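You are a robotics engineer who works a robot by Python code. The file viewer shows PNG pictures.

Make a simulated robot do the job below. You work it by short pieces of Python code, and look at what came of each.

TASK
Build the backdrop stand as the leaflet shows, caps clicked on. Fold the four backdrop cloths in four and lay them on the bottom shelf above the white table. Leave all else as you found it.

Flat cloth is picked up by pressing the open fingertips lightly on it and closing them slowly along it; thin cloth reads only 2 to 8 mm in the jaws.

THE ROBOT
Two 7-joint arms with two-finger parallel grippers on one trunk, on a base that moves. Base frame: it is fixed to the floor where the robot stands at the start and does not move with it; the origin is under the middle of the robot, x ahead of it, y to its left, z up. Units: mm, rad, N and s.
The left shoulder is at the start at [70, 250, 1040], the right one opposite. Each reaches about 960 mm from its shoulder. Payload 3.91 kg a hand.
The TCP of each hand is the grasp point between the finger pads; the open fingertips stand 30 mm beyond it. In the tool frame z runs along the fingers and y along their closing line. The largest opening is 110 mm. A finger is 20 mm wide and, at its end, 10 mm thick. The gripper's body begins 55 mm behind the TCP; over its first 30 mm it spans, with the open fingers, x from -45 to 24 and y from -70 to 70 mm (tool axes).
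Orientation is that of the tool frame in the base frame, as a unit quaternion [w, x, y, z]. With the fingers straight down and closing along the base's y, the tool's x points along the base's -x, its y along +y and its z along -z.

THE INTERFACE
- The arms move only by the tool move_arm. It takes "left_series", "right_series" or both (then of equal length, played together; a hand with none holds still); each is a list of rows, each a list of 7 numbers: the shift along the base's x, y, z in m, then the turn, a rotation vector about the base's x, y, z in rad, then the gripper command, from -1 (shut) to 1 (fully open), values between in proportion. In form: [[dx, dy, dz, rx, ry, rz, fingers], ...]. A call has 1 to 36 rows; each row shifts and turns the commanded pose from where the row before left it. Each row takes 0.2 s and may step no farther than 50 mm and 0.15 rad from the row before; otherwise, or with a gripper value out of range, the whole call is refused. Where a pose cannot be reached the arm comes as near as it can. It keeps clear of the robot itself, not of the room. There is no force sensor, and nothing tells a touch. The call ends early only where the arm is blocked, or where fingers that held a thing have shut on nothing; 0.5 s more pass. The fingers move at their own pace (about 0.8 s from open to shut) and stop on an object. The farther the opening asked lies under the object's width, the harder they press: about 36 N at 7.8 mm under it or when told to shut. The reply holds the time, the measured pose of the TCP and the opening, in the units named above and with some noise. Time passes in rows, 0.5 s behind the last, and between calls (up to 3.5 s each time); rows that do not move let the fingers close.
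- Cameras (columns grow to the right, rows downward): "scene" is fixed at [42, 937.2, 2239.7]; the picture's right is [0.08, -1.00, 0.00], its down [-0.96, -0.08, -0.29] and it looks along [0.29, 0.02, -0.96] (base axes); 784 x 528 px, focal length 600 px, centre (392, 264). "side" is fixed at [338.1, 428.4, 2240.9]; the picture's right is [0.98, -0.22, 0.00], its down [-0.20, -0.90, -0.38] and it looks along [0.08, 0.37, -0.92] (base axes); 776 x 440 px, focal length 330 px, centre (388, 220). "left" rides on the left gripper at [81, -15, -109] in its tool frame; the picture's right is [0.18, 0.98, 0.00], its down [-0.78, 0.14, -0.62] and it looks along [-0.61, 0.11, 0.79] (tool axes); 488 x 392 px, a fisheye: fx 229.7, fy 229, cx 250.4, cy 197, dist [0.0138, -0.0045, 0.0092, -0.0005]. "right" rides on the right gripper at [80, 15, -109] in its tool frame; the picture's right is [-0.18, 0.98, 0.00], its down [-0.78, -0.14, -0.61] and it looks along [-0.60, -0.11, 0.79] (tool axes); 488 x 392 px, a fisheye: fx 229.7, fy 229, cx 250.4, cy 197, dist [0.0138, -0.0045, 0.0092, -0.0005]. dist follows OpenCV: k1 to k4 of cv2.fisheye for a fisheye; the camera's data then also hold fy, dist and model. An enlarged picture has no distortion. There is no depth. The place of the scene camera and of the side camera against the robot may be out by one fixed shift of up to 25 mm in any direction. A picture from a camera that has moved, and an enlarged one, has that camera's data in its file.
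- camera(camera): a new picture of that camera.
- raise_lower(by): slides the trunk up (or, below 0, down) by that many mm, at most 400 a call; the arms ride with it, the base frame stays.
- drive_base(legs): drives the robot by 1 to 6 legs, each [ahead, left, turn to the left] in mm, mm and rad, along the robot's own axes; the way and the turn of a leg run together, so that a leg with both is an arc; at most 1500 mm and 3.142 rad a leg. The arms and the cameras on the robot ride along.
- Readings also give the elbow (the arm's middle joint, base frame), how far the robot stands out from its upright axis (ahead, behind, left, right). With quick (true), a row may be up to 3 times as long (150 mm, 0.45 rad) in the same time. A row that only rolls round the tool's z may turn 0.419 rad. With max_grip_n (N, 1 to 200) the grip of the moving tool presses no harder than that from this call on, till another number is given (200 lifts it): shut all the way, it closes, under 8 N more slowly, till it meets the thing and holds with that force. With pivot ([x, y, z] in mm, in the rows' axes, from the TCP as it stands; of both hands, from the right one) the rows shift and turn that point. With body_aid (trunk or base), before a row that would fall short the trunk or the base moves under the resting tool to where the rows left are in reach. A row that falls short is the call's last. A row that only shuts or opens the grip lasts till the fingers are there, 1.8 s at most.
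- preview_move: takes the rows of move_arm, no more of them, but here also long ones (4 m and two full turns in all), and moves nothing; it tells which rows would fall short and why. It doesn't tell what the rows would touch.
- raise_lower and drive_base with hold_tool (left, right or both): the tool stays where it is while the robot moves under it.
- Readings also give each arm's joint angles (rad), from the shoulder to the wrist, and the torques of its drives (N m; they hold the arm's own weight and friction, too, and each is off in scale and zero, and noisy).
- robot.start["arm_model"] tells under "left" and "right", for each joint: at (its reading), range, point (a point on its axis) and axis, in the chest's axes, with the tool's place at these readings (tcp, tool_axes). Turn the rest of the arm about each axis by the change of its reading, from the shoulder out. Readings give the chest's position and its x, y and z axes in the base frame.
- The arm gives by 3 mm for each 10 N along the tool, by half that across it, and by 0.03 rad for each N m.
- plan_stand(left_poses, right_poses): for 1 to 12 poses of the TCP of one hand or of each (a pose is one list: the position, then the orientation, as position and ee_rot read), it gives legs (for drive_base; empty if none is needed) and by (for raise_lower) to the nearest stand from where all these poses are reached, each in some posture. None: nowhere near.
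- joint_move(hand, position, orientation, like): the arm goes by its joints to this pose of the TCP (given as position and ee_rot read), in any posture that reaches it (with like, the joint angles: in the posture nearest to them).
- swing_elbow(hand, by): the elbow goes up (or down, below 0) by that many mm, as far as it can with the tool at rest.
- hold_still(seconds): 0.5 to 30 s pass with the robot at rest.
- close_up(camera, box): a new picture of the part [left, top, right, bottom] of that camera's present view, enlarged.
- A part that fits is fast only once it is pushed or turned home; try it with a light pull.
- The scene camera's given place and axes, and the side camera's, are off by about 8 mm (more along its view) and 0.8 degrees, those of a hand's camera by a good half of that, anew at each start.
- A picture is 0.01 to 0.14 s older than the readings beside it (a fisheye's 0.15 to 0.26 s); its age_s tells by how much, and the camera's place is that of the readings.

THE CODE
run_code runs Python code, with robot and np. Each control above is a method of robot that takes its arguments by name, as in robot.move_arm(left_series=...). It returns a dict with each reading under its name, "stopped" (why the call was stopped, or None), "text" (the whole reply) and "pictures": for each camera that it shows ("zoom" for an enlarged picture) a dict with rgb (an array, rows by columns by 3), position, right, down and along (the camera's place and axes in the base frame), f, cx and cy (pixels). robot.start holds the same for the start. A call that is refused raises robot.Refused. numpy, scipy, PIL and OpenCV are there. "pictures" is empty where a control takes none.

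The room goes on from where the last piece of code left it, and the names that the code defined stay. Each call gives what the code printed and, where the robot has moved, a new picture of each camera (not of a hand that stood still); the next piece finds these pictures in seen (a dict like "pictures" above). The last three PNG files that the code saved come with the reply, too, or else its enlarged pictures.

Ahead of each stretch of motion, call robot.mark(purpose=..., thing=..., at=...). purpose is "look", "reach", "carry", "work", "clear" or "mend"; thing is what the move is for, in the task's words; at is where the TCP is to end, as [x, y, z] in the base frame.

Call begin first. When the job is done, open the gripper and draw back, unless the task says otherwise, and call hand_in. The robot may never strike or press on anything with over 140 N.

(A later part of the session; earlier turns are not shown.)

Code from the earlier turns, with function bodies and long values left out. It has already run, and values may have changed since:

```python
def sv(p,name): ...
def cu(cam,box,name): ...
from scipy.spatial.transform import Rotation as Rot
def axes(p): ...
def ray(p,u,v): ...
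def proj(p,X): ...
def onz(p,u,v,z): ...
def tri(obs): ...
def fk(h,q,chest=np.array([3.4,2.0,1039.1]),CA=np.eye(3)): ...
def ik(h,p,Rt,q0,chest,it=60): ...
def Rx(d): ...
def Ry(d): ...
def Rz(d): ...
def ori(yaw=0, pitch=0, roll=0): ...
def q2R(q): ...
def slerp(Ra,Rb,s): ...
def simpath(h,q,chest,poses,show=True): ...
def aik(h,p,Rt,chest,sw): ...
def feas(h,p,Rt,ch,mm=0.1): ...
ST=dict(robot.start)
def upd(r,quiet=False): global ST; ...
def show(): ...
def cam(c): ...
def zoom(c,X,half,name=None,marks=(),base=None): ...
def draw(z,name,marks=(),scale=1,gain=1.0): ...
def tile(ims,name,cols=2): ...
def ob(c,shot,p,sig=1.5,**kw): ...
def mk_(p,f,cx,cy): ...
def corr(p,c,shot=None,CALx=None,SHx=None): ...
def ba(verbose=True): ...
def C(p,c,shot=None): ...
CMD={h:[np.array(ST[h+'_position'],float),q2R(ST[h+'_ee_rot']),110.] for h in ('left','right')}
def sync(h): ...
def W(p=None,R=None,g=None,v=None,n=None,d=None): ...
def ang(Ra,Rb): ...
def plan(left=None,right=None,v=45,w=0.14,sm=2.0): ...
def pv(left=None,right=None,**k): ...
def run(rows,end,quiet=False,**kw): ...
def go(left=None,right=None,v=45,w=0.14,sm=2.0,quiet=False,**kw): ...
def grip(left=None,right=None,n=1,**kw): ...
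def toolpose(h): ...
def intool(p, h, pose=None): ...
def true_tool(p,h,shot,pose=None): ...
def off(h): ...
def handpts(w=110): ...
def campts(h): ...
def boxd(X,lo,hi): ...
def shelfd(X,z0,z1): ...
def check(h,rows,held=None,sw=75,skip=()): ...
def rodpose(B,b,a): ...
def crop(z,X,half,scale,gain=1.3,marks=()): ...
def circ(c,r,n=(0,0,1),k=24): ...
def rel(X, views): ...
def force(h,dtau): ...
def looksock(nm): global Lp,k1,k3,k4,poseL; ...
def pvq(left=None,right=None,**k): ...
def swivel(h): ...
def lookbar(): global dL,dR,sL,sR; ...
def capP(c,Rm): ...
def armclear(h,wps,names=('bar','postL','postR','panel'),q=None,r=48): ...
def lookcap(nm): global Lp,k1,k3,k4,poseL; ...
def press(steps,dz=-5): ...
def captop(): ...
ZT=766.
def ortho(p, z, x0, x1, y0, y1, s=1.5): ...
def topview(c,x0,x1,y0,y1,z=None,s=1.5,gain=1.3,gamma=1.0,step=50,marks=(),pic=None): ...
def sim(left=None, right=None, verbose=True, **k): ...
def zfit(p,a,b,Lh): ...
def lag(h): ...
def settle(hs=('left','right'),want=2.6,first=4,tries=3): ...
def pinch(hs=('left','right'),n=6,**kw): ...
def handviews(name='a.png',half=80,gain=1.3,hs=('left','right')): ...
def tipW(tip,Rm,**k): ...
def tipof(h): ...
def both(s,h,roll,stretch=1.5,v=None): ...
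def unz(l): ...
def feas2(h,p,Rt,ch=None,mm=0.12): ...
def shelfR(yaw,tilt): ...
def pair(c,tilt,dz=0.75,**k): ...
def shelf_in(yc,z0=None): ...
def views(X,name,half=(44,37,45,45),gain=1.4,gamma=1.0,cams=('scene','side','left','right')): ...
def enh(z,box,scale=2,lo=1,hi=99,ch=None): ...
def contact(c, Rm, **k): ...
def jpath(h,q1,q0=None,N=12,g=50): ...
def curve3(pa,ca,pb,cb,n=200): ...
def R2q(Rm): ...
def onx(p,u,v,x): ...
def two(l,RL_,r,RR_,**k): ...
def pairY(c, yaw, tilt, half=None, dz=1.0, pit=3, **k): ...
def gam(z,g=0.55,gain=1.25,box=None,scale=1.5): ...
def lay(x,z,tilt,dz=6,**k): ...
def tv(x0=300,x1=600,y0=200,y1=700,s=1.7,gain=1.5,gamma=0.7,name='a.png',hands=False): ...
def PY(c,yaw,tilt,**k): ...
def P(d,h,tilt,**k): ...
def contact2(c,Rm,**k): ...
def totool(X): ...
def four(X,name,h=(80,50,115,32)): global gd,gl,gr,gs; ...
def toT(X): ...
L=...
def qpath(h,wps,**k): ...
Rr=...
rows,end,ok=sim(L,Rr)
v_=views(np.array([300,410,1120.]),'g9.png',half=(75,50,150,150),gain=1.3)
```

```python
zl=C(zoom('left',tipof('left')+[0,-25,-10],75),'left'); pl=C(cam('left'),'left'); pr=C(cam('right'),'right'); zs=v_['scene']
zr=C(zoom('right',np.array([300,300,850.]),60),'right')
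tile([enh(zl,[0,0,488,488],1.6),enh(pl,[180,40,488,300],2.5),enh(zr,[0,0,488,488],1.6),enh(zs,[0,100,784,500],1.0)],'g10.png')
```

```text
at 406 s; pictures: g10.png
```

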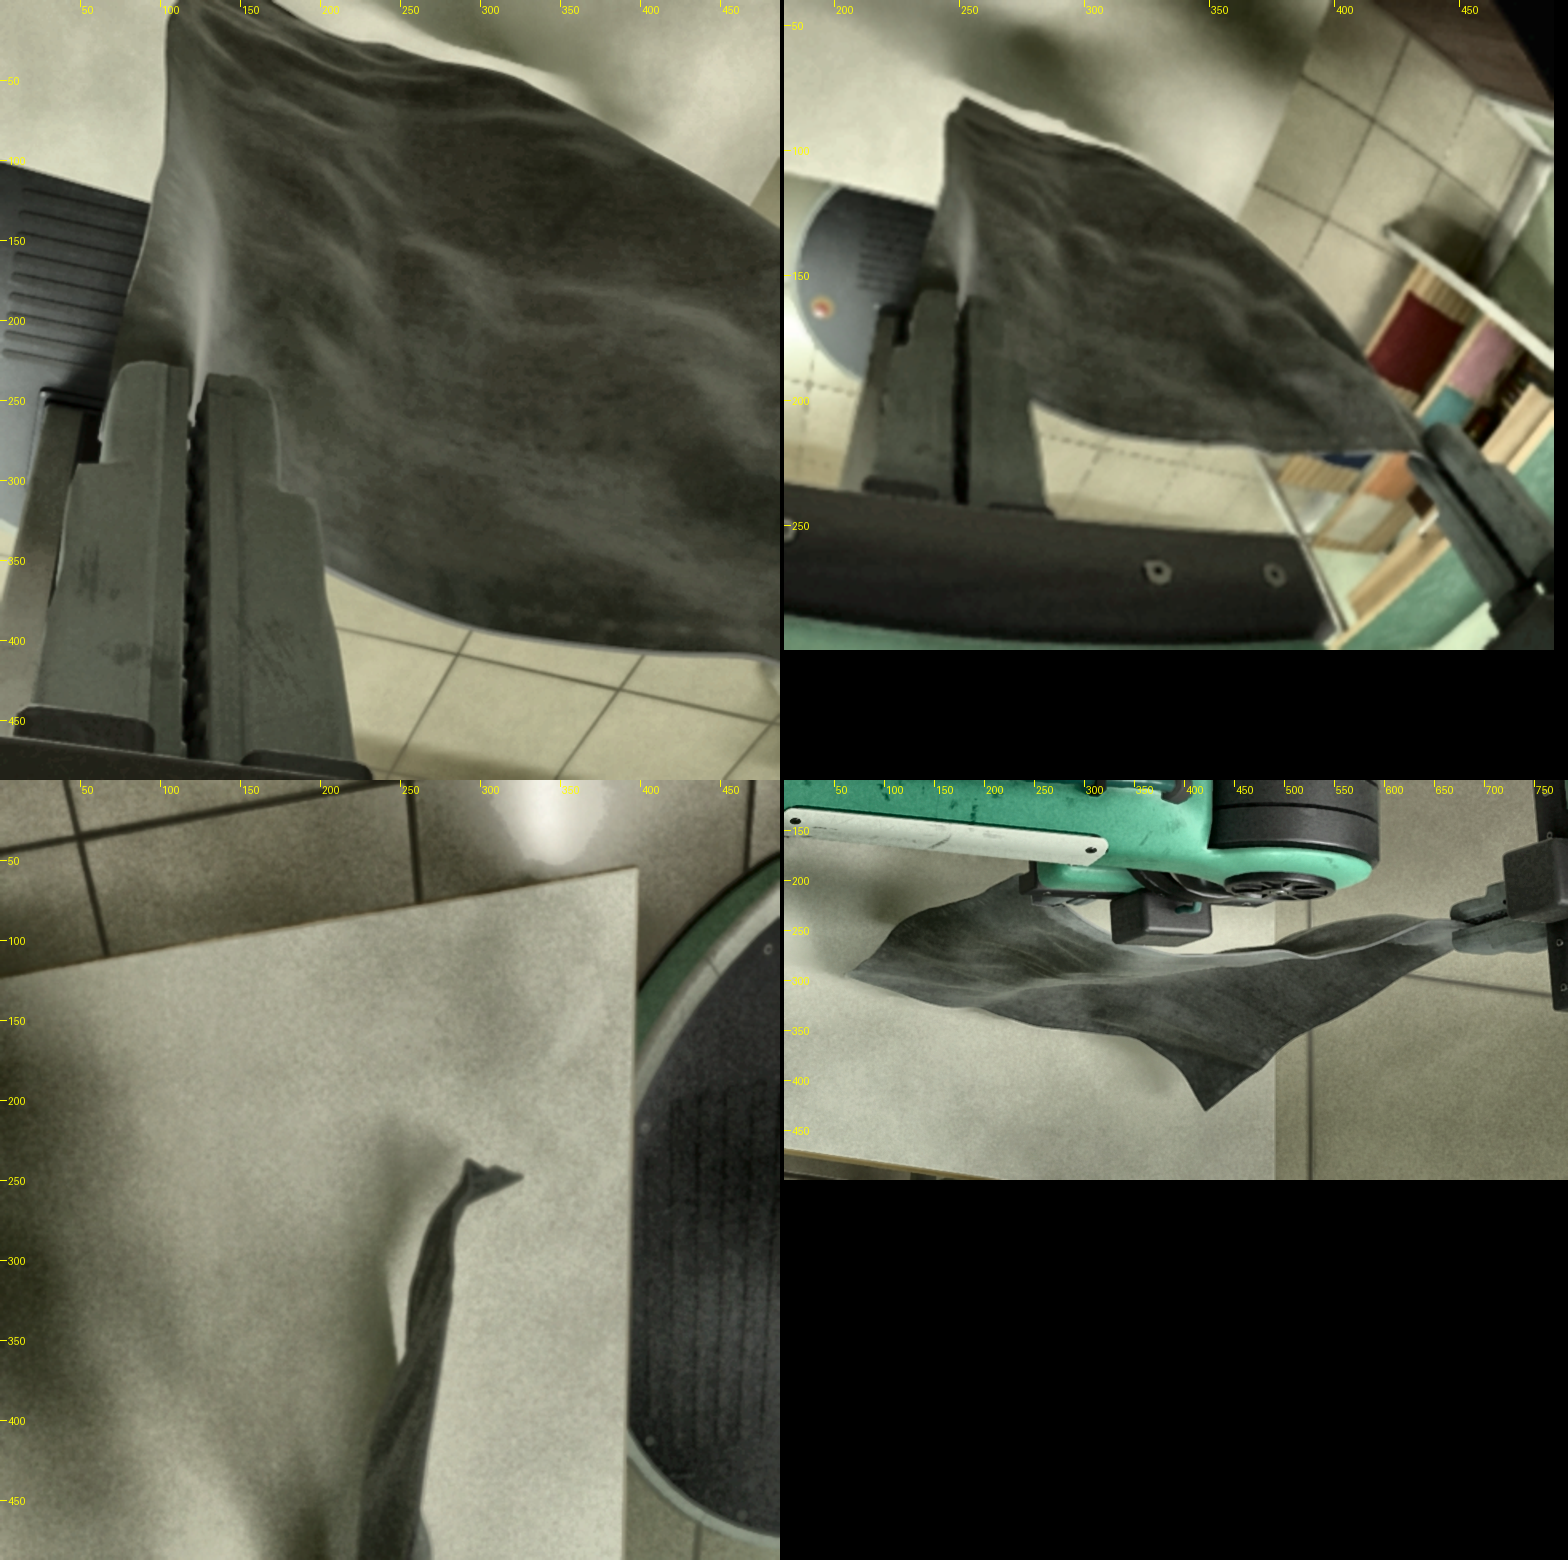

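```python
print('BR',tri([(zs,422,429),(zr,326,249)]))
print('BL',tri([(zs,63,296),(pl,252,80)]))
top=curve3(pl,[(280,201),(305,211),(340,215),(380,219),(410,218),(430,222)],zs,[(270,228),(310,250),(350,268),(430,273),(500,273),(560,272),(610,252),(665,241)])
print(np.linalg.norm(np.diff(top,axis=0),axis=1).sum())
print(tipof('left'),tipof('right'))
```

```text
BR (array([249.2, 286.8, 831.6]), [3.3, 3.3])
BL (array([319.9, 512. , 801.8]), [0.9, 0.9])
(280, 201) [ 276.1  483.1 1168.6] [0.1, 0.1] 37
(305, 211) [ 273.4  461.3 1172.5] [0.2, 0.2] 60
(340, 215) [ 275.   428.1 1172.1] [0.1, 0.1] 92
(380, 219) [ 279.   385.  1173.2] [0.1, 0.1] 134
(410, 218) [ 289.7  353.7 1178. ] [0.2, 0.2] 168
(430, 222) [ 295.5  334.2 1187.1] [0.1, 0.1] 192
154.6002639013248
[ 303.  512. 1176.] [ 300.  309. 1174.]
at 406 s; pictures: none, as the robot has not moved
```

```python
def lay(x,z,tl_,tr_,**k):
    return tipW([x,516,z],Ry(-tl_)@ori(-182,0),**k),tipW([x,303,z-17],Ry(-tr_)@ori(90,4),**k)
L,Rr=unz([lay(287,1141,2,0,v=18),lay(343,1121,8,4,v=24),lay(422,1046,18,14,v=28),lay(518,955,30,25,v=28)])
rows,end,ok=sim(L,Rr)
```

```text
16 rows; ik err 0.000 limit (0.3, 'left', 6, 0) {('l', 'hand', 'shelf1'): (26, 15)}
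   every row is in reach
   left [1.62, 0.4, -1.78, 1.79, 1.04, -1.31, -1.67] [ 320.3  868.8 1217. ]
   right [1.72, 0.73, -1.94, 1.88, 1.19, -1.06, -0.3] [ 252.9  -23.3 1240.8]
at 406 s; pictures: scene, side
```

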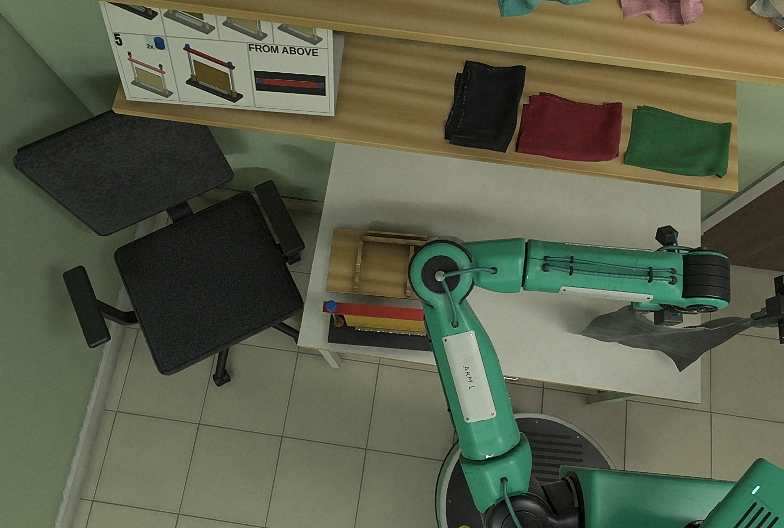

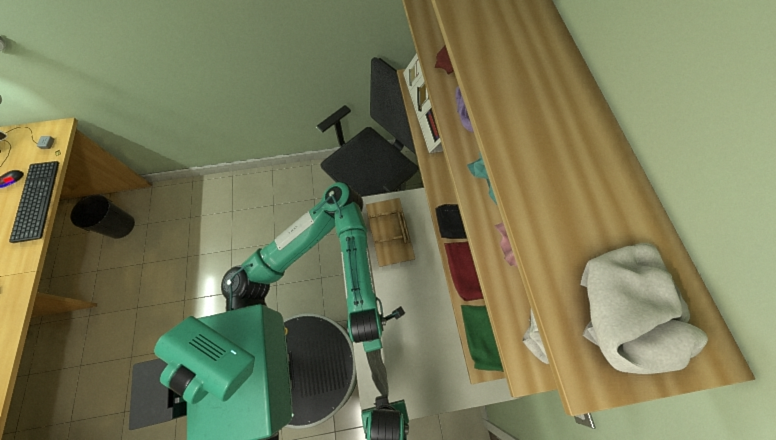

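```python
L,Rr=unz([lay(287,1141,2,0,v=18),lay(343,1121,9,4,v=24),lay(422,1046,21,14,v=28),lay(516,955,33,25,v=28)])
rows,end,ok=sim(L,Rr)
if ok:
    robot.mark(purpose='work',thing='grey backdrop cloth (first fold)',at=[float(x) for x in end['left'][0]])
    run(rows,end); tv(260,580,220,620,s=1.9,name='g11.png',hands=True)
```

```text
16 rows; ik err 0.000 limit (0.3, 'left', 6, 0) {('l', 'hand', 'shelf1'): (33, 15)}
   every row is in reach
   left [1.62, 0.41, -1.8, 1.83, 0.98, -1.31, -1.62] [ 319.8  870.  1217.6]
   right [1.73, 0.73, -1.94, 1.88, 1.19, -1.06, -0.3] [ 252.2  -24.1 1241. ]
left [499.3 518.9 978.7] err [-0.4  2.9 -1.5] rot(mrad) [ 1.4  0.2 -4.3] w 1.2 q [1.64, 0.41, -1.8, 1.84, 0.98, -1.31, -1.61] elb [ 318.1  874.  1220. ] t 409.3
right [503.8 300.5 964.2] err [ 0.4 -0.4 -0.9] rot(mrad) [-0.3 -0.4  0.4] w 2.5 q [1.73, 0.74, -1.94, 1.9, 1.18, -1.06, -0.29] elb [ 249.  -24. 1242.] t 409.3
at 410 s; pictures: scene, right, left, side, g11.png
```

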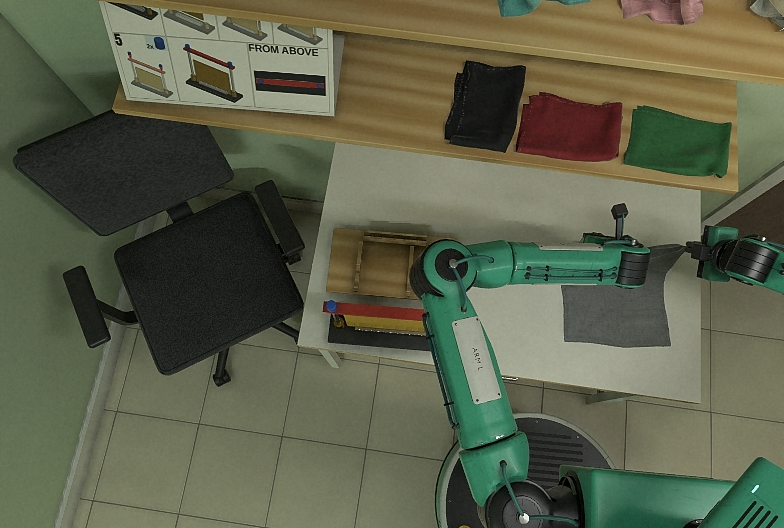

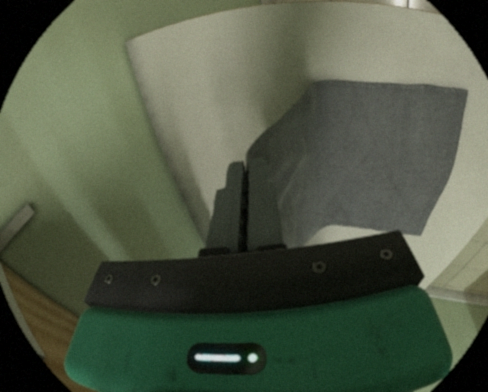

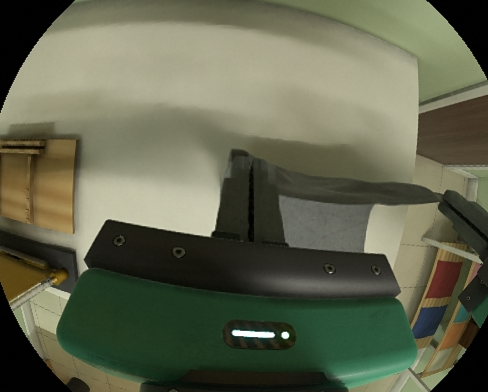

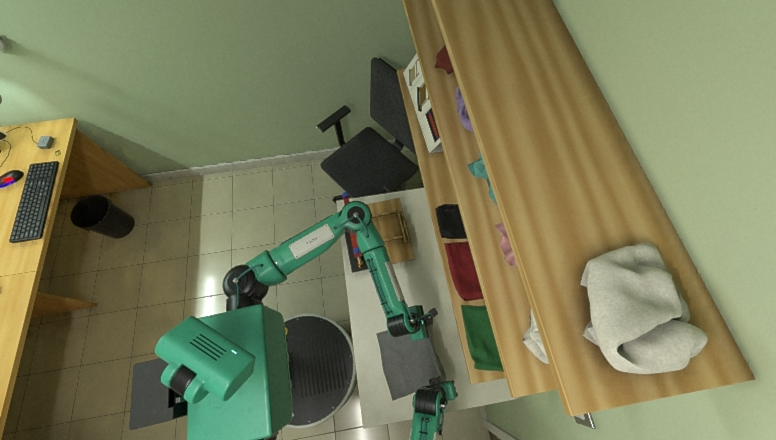

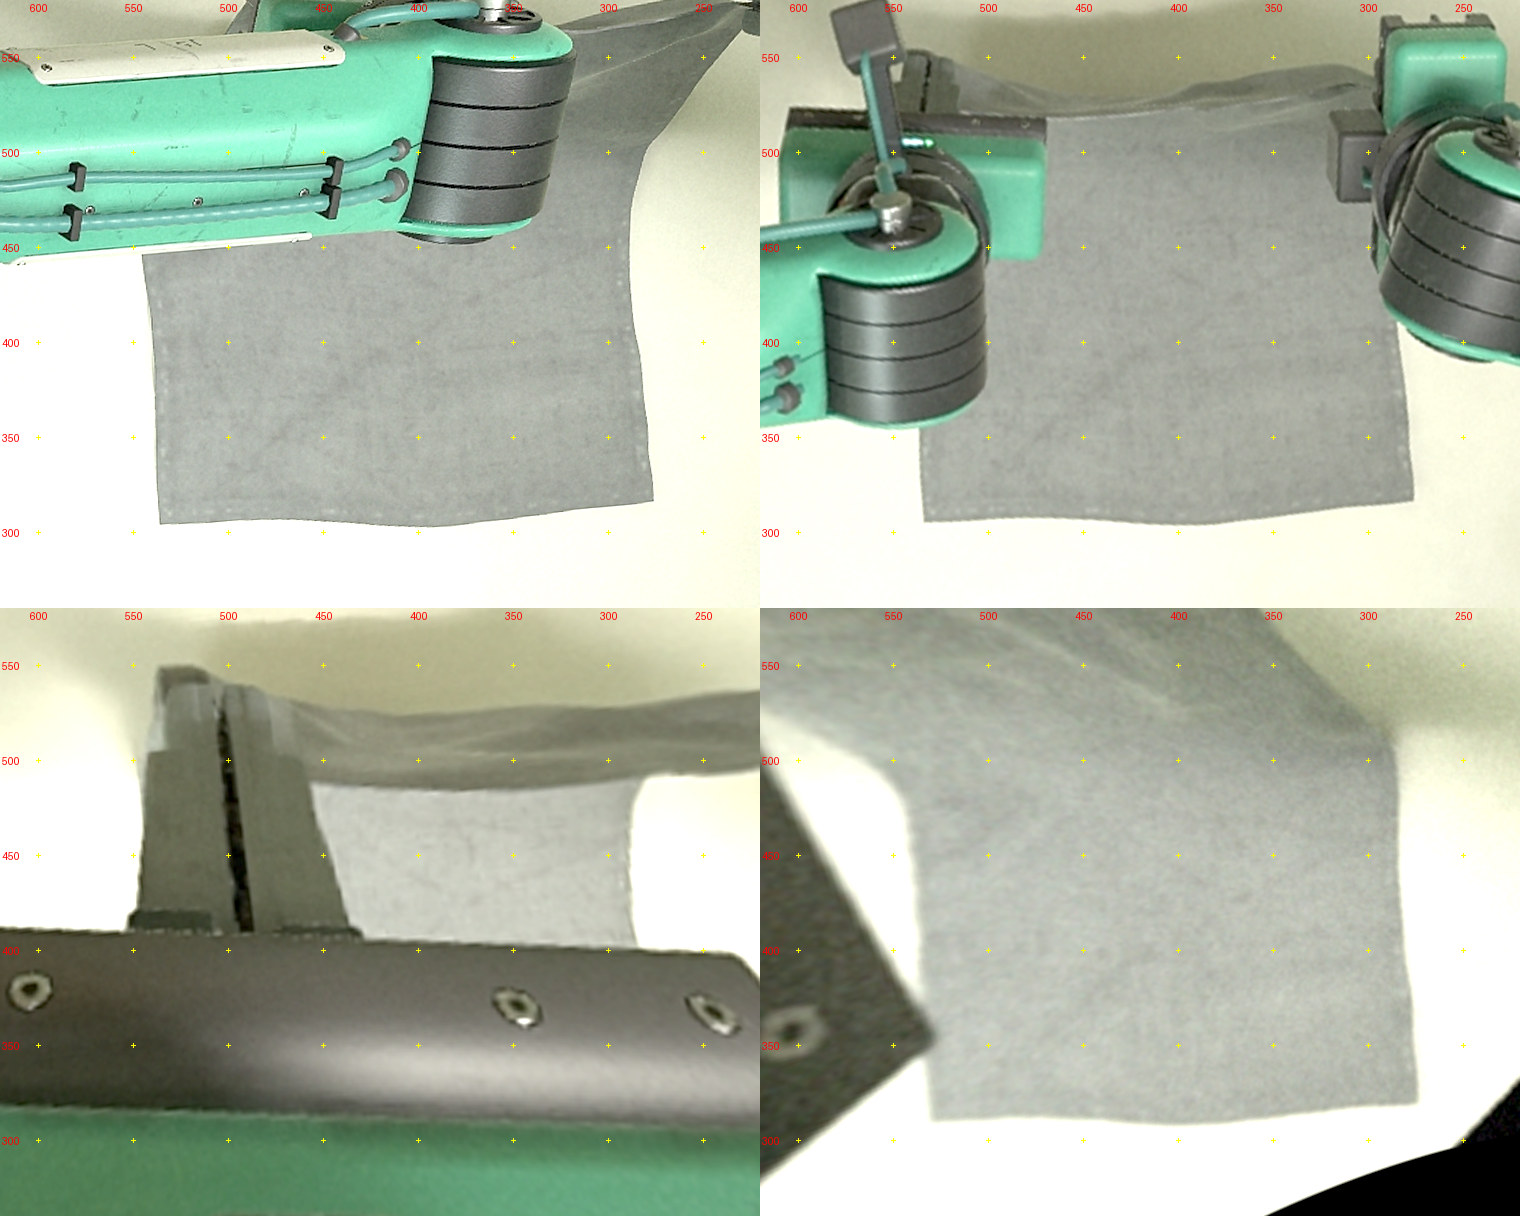

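```python
def fb(l,tl_,r,tr_,yl=-183,**k): return two(l,Ry(-tl_)@ori(yl,0),r,Ry(-tr_)@ori(90,5),**k)
L,Rr=unz([fb((470,517,168),32,(478,300,160),30,v=26),fb((415,516,138),28,(426,297,134),35,v=26),fb((372,514,96),23,(384,294,96),39,v=24),fb((347,513,55),19,(360,292,58),42,v=20),fb((338,512,28),17,(351,291,34),42,v=16)])
rows,end,ok=sim(L,Rr)
```

```text
13 rows; ik err 0.000 limit (0.19, 'right', 4, 8) {('l', 'hand', 'table'): (32, 12), ('r', 'hand', 'table'): (33, 12)}
   every row is in reach
   left [1.38, 0.38, -1.94, 2.03, 0.9, -1.33, -1.37] [ 316.   860.5 1122.8]
   right [1.32, 0.86, -2.13, 2.3, 0.11, -1.22, 0.33] [ 207.6  -63.  1121.4]
at 410 s; pictures: scene, side
```

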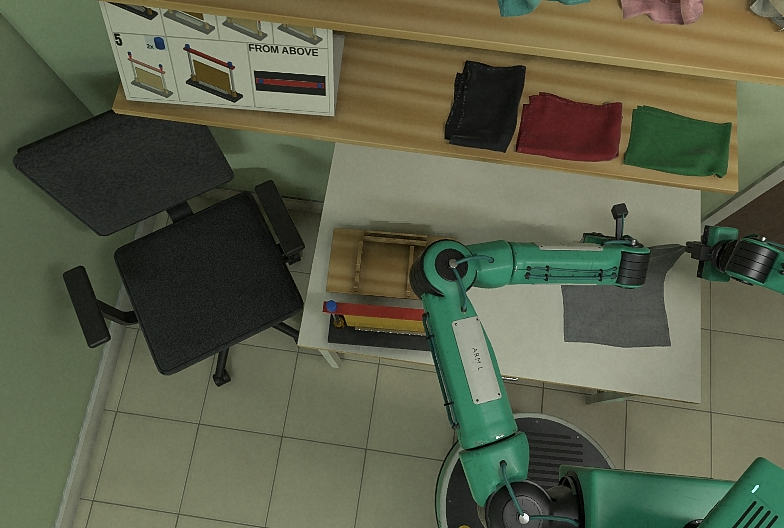

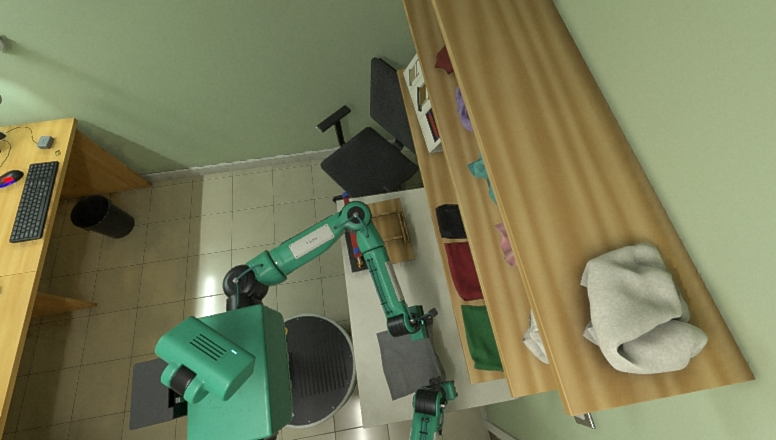

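```python
robot.mark(purpose='work',thing='grey backdrop cloth (first fold)',at=[float(x) for x in end['left'][0]])
upd(robot.swing_elbow(hand='left',by=80))
rows,end,ok=sim(L,Rr)
if ok:
    run(rows,end); tv(260,580,220,620,s=1.9,name='g12.png',hands=True)
```

```text
left [499.6 519.3 978.3] w 1.2 q [1.86, 0.33, -2.07, 1.84, 1.09, -1.1, -1.48] elb [ 315.  846. 1299.]
right [503.6 301.1 964.1] w 2.5 q [1.73, 0.74, -1.94, 1.9, 1.18, -1.06, -0.29] elb [ 249.  -24. 1242.]
t 410.8 base [-125.0, 482.1, 0.0] chest [-121.0, 481.7, 1199.2]
13 rows; ik err 0.000 limit (0.19, 'right', 4, 8) {('l', 'hand', 'table'): (32, 12), ('r', 'hand', 'table'): (33, 12)}
   every row is in reach
   left [1.6, 0.27, -2.18, 2.03, 0.98, -1.13, -1.21] [ 335.9  820.2 1200.3]
   right [1.32, 0.86, -2.13, 2.3, 0.11, -1.22, 0.33] [ 207.5  -63.1 1121.1]
left [328.  513.7 820.5] err [-1.2  1.7 -2.2] rot(mrad) [ 0.6  1.6 -2.1] w 1.2 q [1.6, 0.27, -2.18, 2.04, 0.98, -1.13, -1.2] elb [ 333.9  822.  1200.3] t 414.2
right [330.6 288.6 821.6] err [-0.4  0.2 -0.6] rot(mrad) [4.4 5.  1.8] w 2.5 q [1.31, 0.88, -2.12, 2.3, 0.11, -1.22, 0.31] elb [ 200.2  -64.9 1120.2] t 414.2
at 414 s; pictures: scene, right, left, side, g12.png
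```

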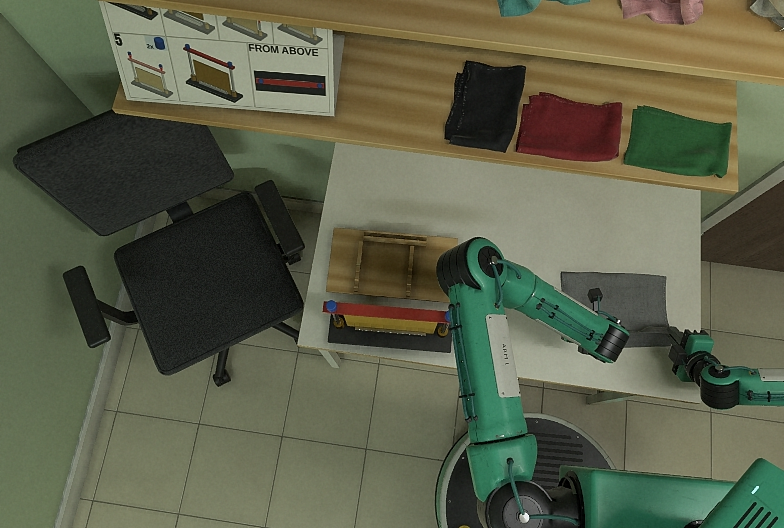

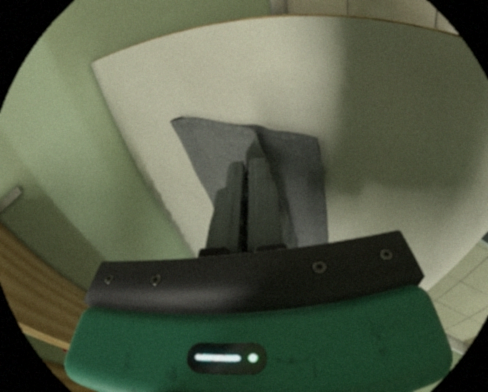

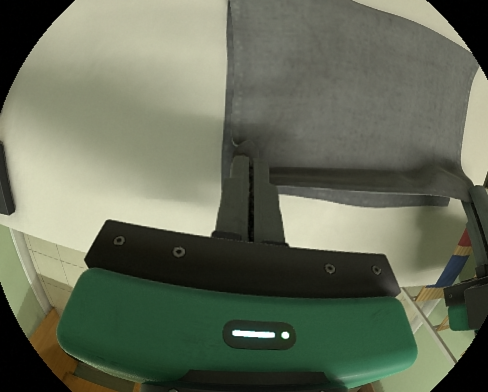

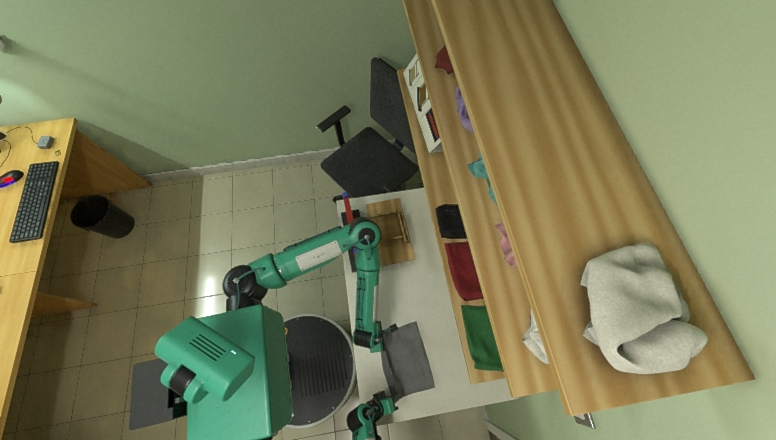

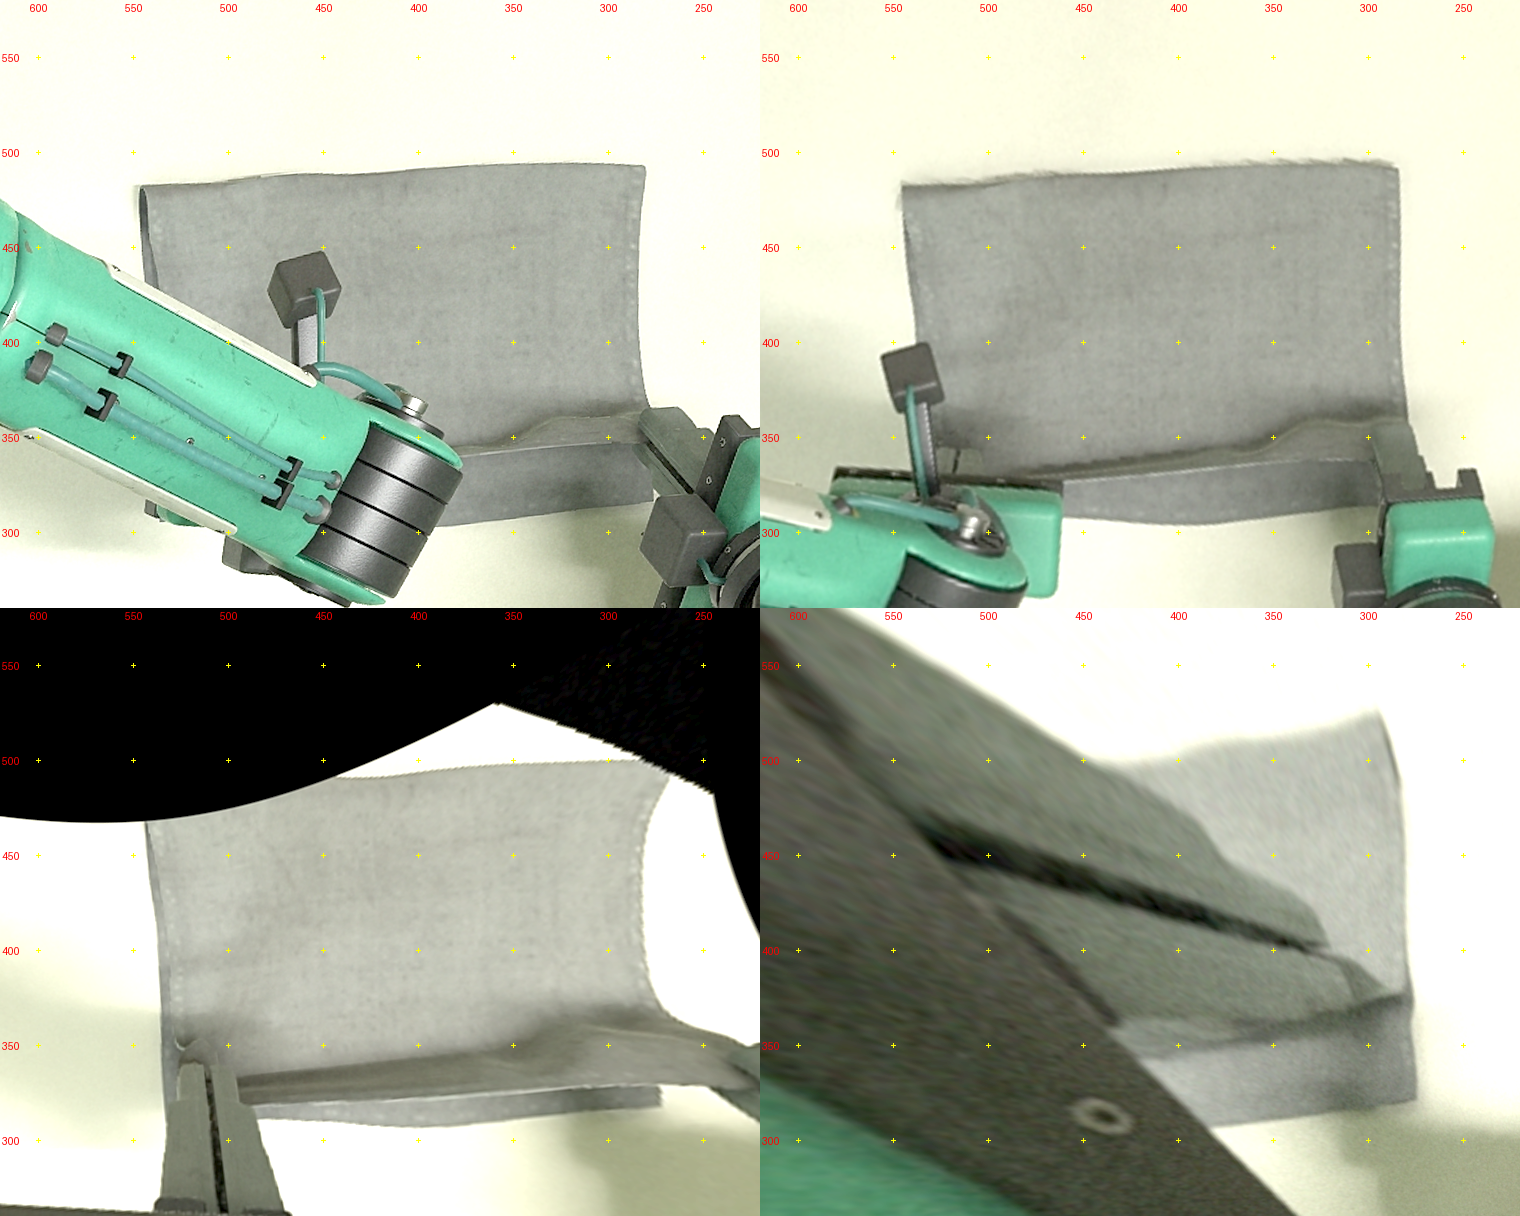

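```python
L,Rr=unz([fb((329,512,8),15,(343,290,19),42,v=12)])
rows,end,ok=sim(L,Rr,sm=1)
if ok:
    run(rows,end)
    robot.mark(purpose='clear',thing='grey backdrop cloth (first fold laid)',at=[float(x) for x in CMD['left'][0]+[0,0,45]])
    grip(left=26,right=16,n=2)
    L,Rr=unz([fb((329,512,22),14,(322,290,30),42,v=12),fb((340,512,60),10,(305,292,60),36,v=22)])
    l2,r2=two((420,490,105),Ry(-3)@ori(-180,2),(290,335,105),Ry(-15)@ori(50,4),g=48); L.append(l2); Rr.append(r2)
    l2,r2=two((485,414,95),ori(-177,3),(305,405,95),ori(3,3),g=48); L.append(l2); Rr.append(r2)
    rows,end,ok=sim(L,Rr)
```

```text
3 rows; ik err 0.000 limit (0.22, 'right', 4, 0) {('l', 'hand', 'table'): (12, 2), ('r', 'hand', 'table'): (18, 2)}
   every row is in reach
   left [1.56, 0.26, -2.19, 2.01, 0.98, -1.1, -1.22] [ 335.7  817.  1187. ]
   right [1.27, 0.86, -2.13, 2.28, 0.06, -1.23, 0.34] [ 202.9  -63.3 1107.8]
left [320.5 514.1 802.5] err [-0.7  2.1 -0.5] rot(mrad) [-6.7  1.1 -1. ] w 1.3 q [1.57, 0.26, -2.19, 2.02, 0.98, -1.1, -1.21] elb [ 334.   822.  1185.9] t 415.2
right [322.5 287.8 806.1] err [-0.5  0.4 -1.1] rot(mrad) [4.7 3.5 4.8] w 2.5 q [1.28, 0.87, -2.14, 2.29, 0.05, -1.22, 0.35] elb [ 200.9  -62.  1111.8] t 415.2
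left [320.8 514.4 801.4] err [-0.4  2.4 -1.6] rot(mrad) [ 3.5  2.8 -1.7] w 26.3 q [1.57, 0.26, -2.19, 2.02, 0.98, -1.11, -1.22] elb [ 333.9  819.8 1186.2] t 415.9
right [322.7 287.1 806.3] err [-0.3 -0.3 -0.9] rot(mrad) [-2.6 -4.3  4.7] w 15.5 q [1.28, 0.87, -2.14, 2.29, 0.04, -1.23, 0.34] elb [ 200.9  -61.9 1111. ] t 415.9
18 rows; ik err 0.000 limit (0.08, 'right', 4, 6) {('l', 'hand', 'table'): (14, 0), ('r', 'hand', 'table'): (14, 0)}
   every row is in reach
   left [1.59, 0.05, -1.94, 1.26, 1.77, -1.24, -1.93] [ 345.5  730.  1203.3]
   right [1.25, 0.56, -1.58, 2.13, 1.19, -1.56, 1.53] [ 277.2   34.4 1089.4]
at 416 s; pictures: scene, right, left, side
```

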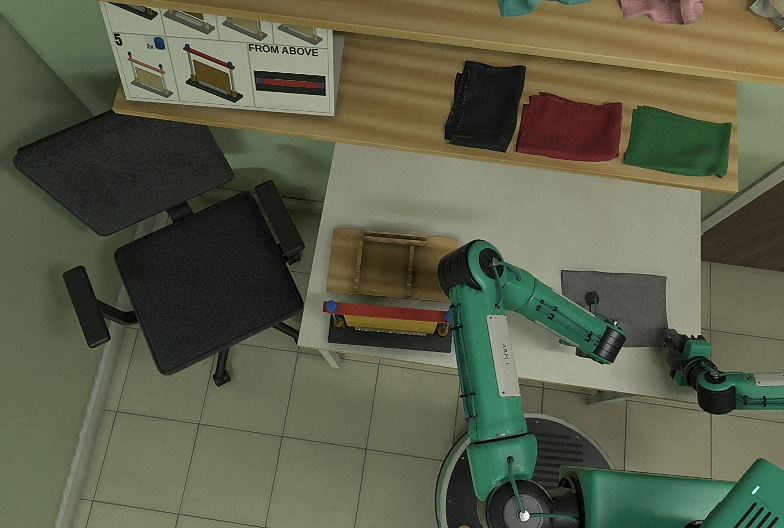

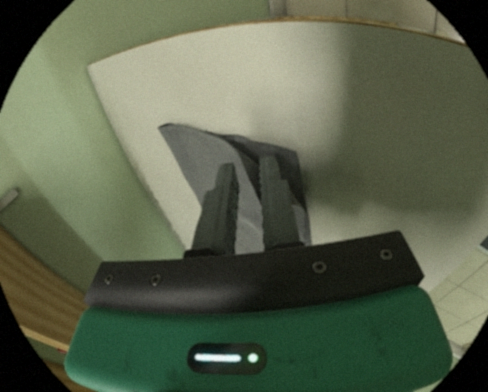

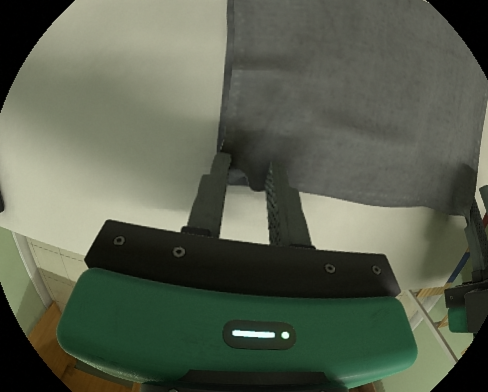

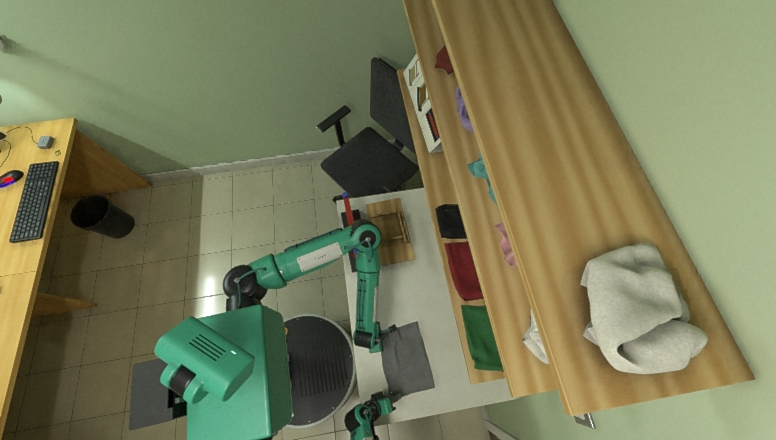

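```python
if ok:
    robot.mark(purpose='reach',thing='grey backdrop cloth (middle line, for the second fold)',at=[float(x) for x in end['left'][0]])
    run(rows,end); tv(260,540,230,590,s=2.1,name='g13.png',hands=True)
```

```text
left [485.4 416.5 890. ] err [-1.2  2.4 -1. ] rot(mrad) [-0.6 -2.3 -2.3] w 48.5 q [1.6, 0.06, -1.93, 1.28, 1.75, -1.25, -1.91] elb [ 344.1  736.2 1203.1] t 420.1
right [303.2 404.5 890.6] err [-0.2 -0.4 -0.4] rot(mrad) [ 0.6  2.3 -2.3] w 47.0 q [1.26, 0.56, -1.59, 2.15, 1.19, -1.56, 1.54] elb [ 275.2   35.  1092.9] t 420.1
at 420 s; pictures: scene, right, left, side, g13.png
```

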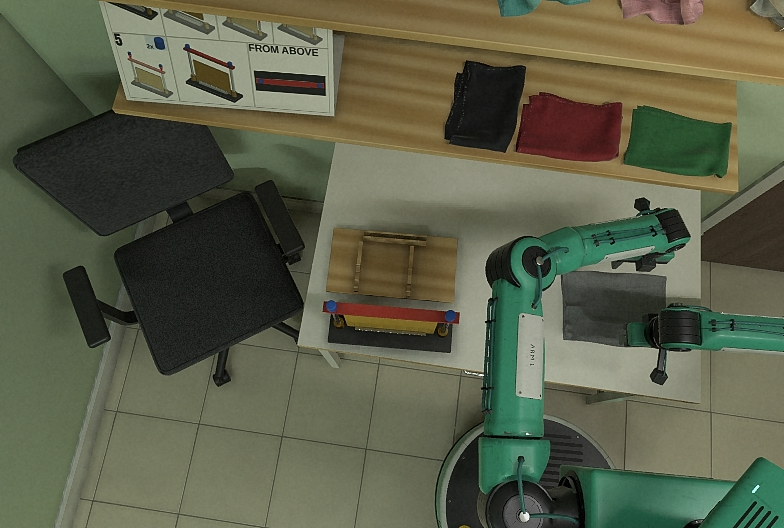

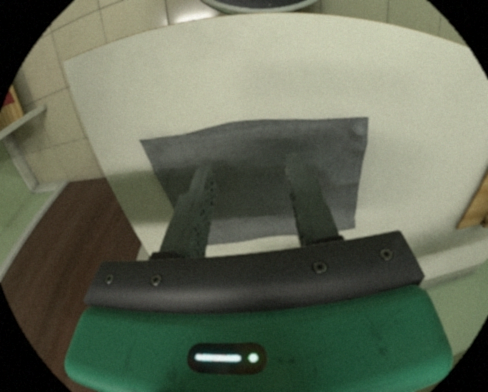

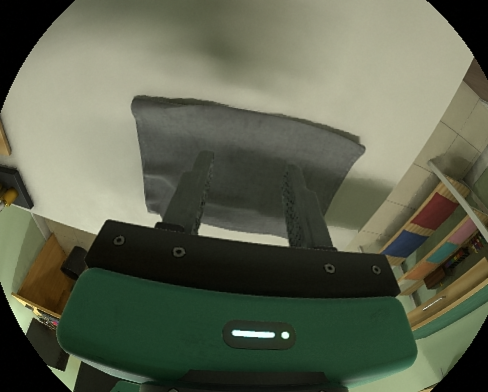

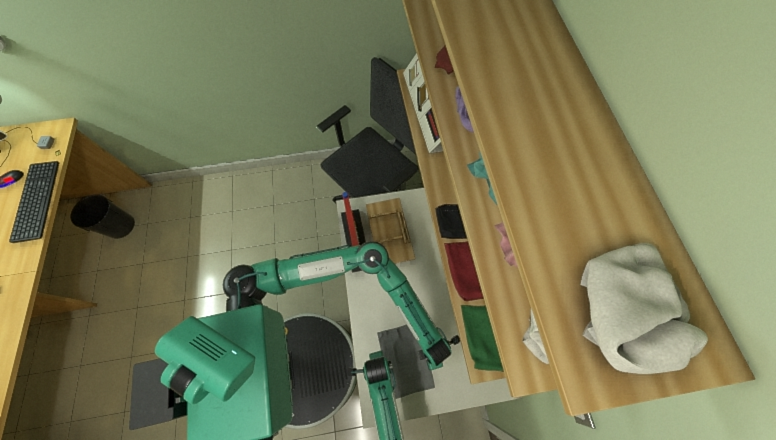

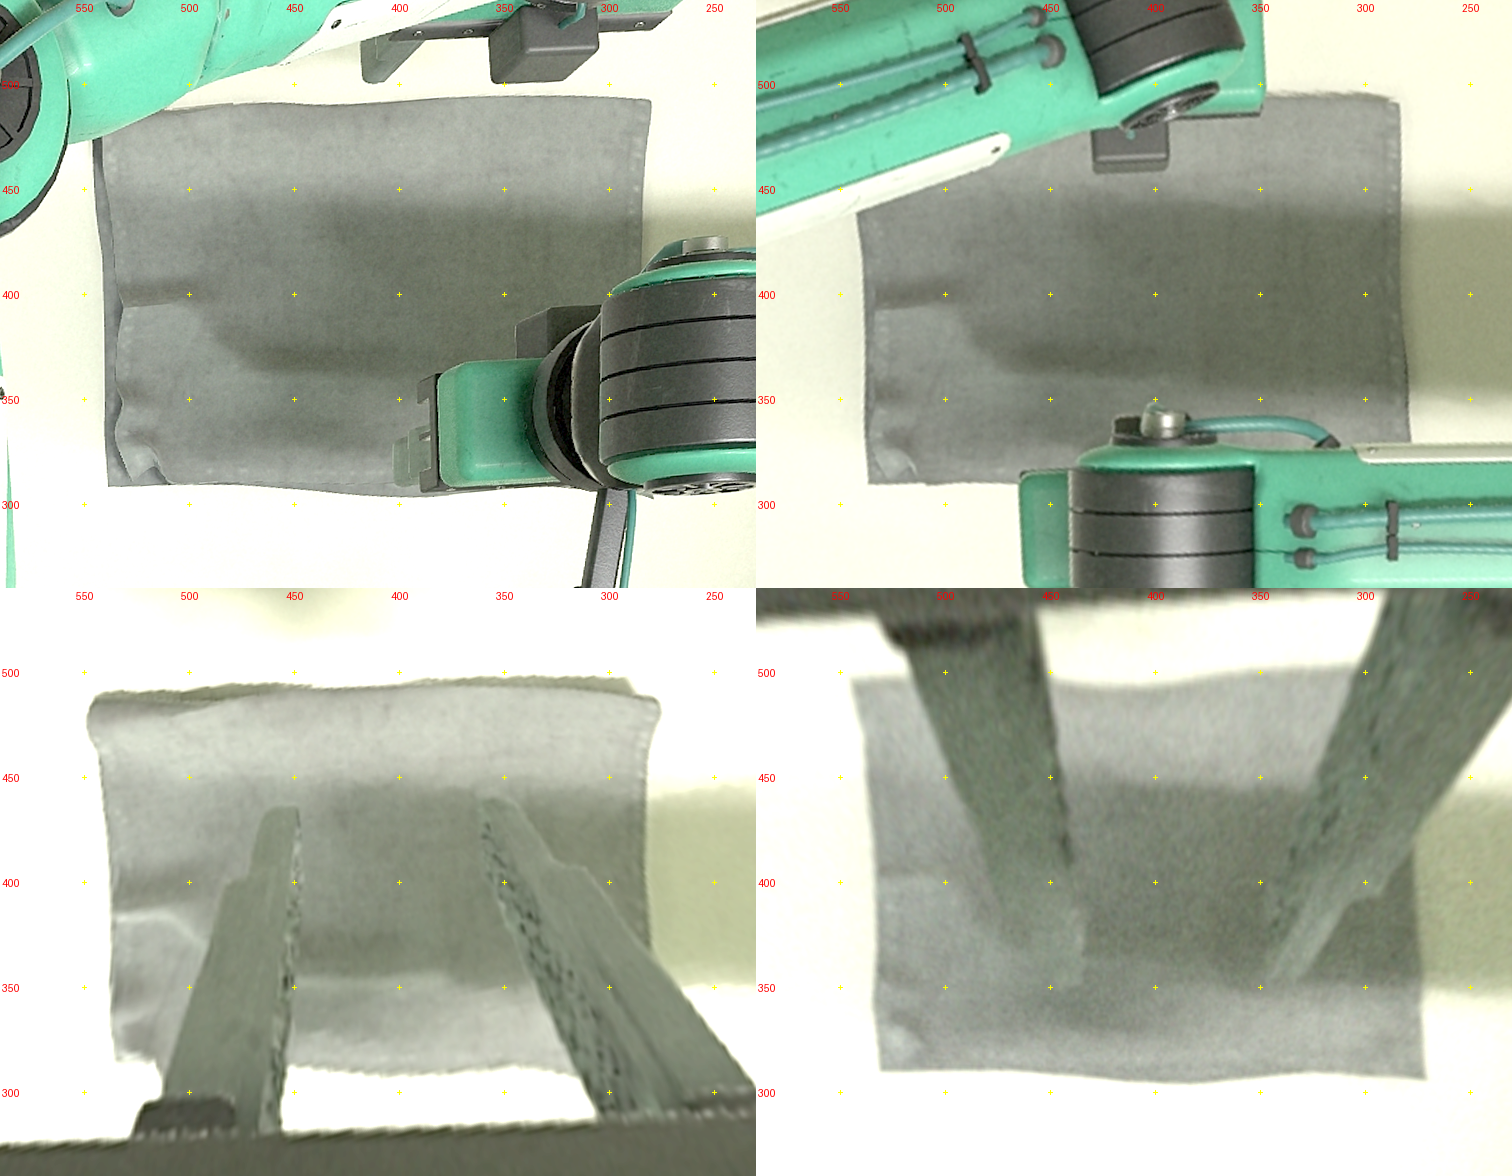

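```python
X=np.array([318,522,770.])
a=C(zoom('scene',X,12),'scene'); b=C(zoom('side',X,8),'side'); c=C(zoom('right',X,30),'right'); d=C(zoom('right',np.array([310,400,768.]),110),'right')
tile([enh(a,[100,0,700,528],1.3),enh(b,[100,0,700,440],1.3),enh(c,[0,0,488,488],1.4),enh(d,[0,0,488,488],1.5)],'g14.png')
```

```text
at 420 s; pictures: g14.png
```

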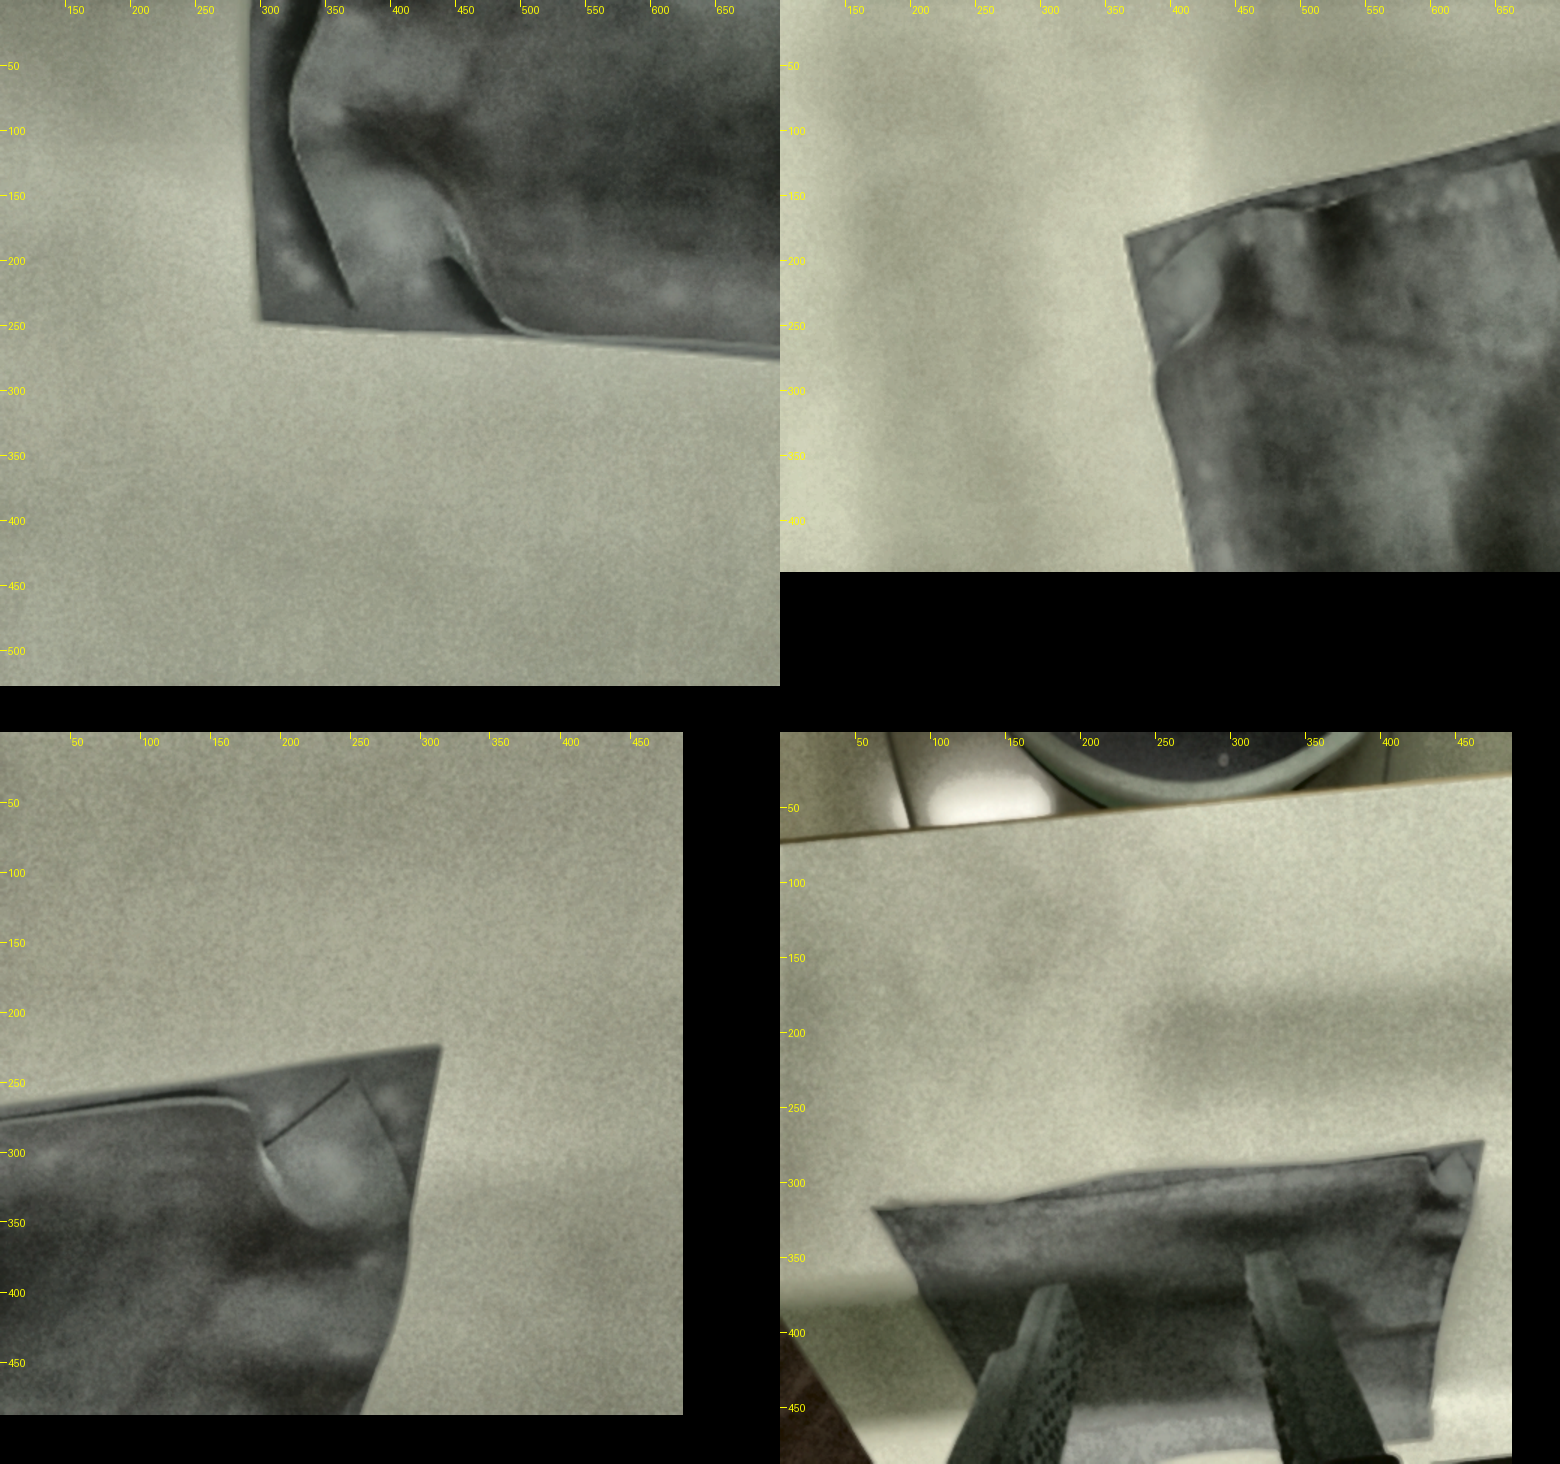

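```python
half_=73.
c2=np.array([400,410.5,ZT+4.])
L,Rr=unz([pairY(c2+[0,0,22],-177.3,0,v=35),pairY(c2,-177.3,0,v=14)])
rows,end,ok=sim(L,Rr,sm=1.5)
if ok:
    robot.mark(purpose='reach',thing='grey backdrop cloth (middle line, for the second fold)',at=[float(x) for x in end['left'][0]-[0,0,8]])
    run(rows,end); settle(first=5,want=3.2); handviews('g15.png',half=90,gain=1.6)
```

```text
6 rows; ik err 0.000 limit (0.39, 'right', 4, 0) {('l', 'hand', 'table'): (11, 5), ('r', 'hand', 'table'): (9, 5)}
   every row is in reach
   left [1.46, 0.02, -2.0, 1.2, 1.68, -1.14, -1.92] [ 342.9  718.1 1149.1]
   right [1.14, 0.53, -1.68, 1.96, 1.05, -1.42, 1.45] [ 268.1   44.4 1050.9]
left [474.3 416.7 798.9] err [-0.2  2.7 -2.1] rot(mrad) [ 1.3 -0.3  2.9] w 47.5 q [1.46, 0.02, -2.0, 1.21, 1.67, -1.15, -1.91] elb [ 340.8  723.1 1148. ] t 421.9
right [325.5 407.1 798.1] err [-0.   0.1 -0.9] rot(mrad) [0.6 2.3 2.9] w 47.0 q [1.13, 0.54, -1.66, 1.97, 1.04, -1.43, 1.44] elb [ 264.1   45.1 1048. ] t 421.9
{'left': (795.5, np.float64(-0.5)), 'right': (793.2, np.float64(-0.8))}
{'left': (795.2, np.float64(2.2)), 'right': (791.9, np.float64(0.9))}
{'left': (795.1, np.float64(3.5)), 'right': (791.5, np.float64(3.5))}
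at 423 s; pictures: scene, right, left, side, g15.png
```

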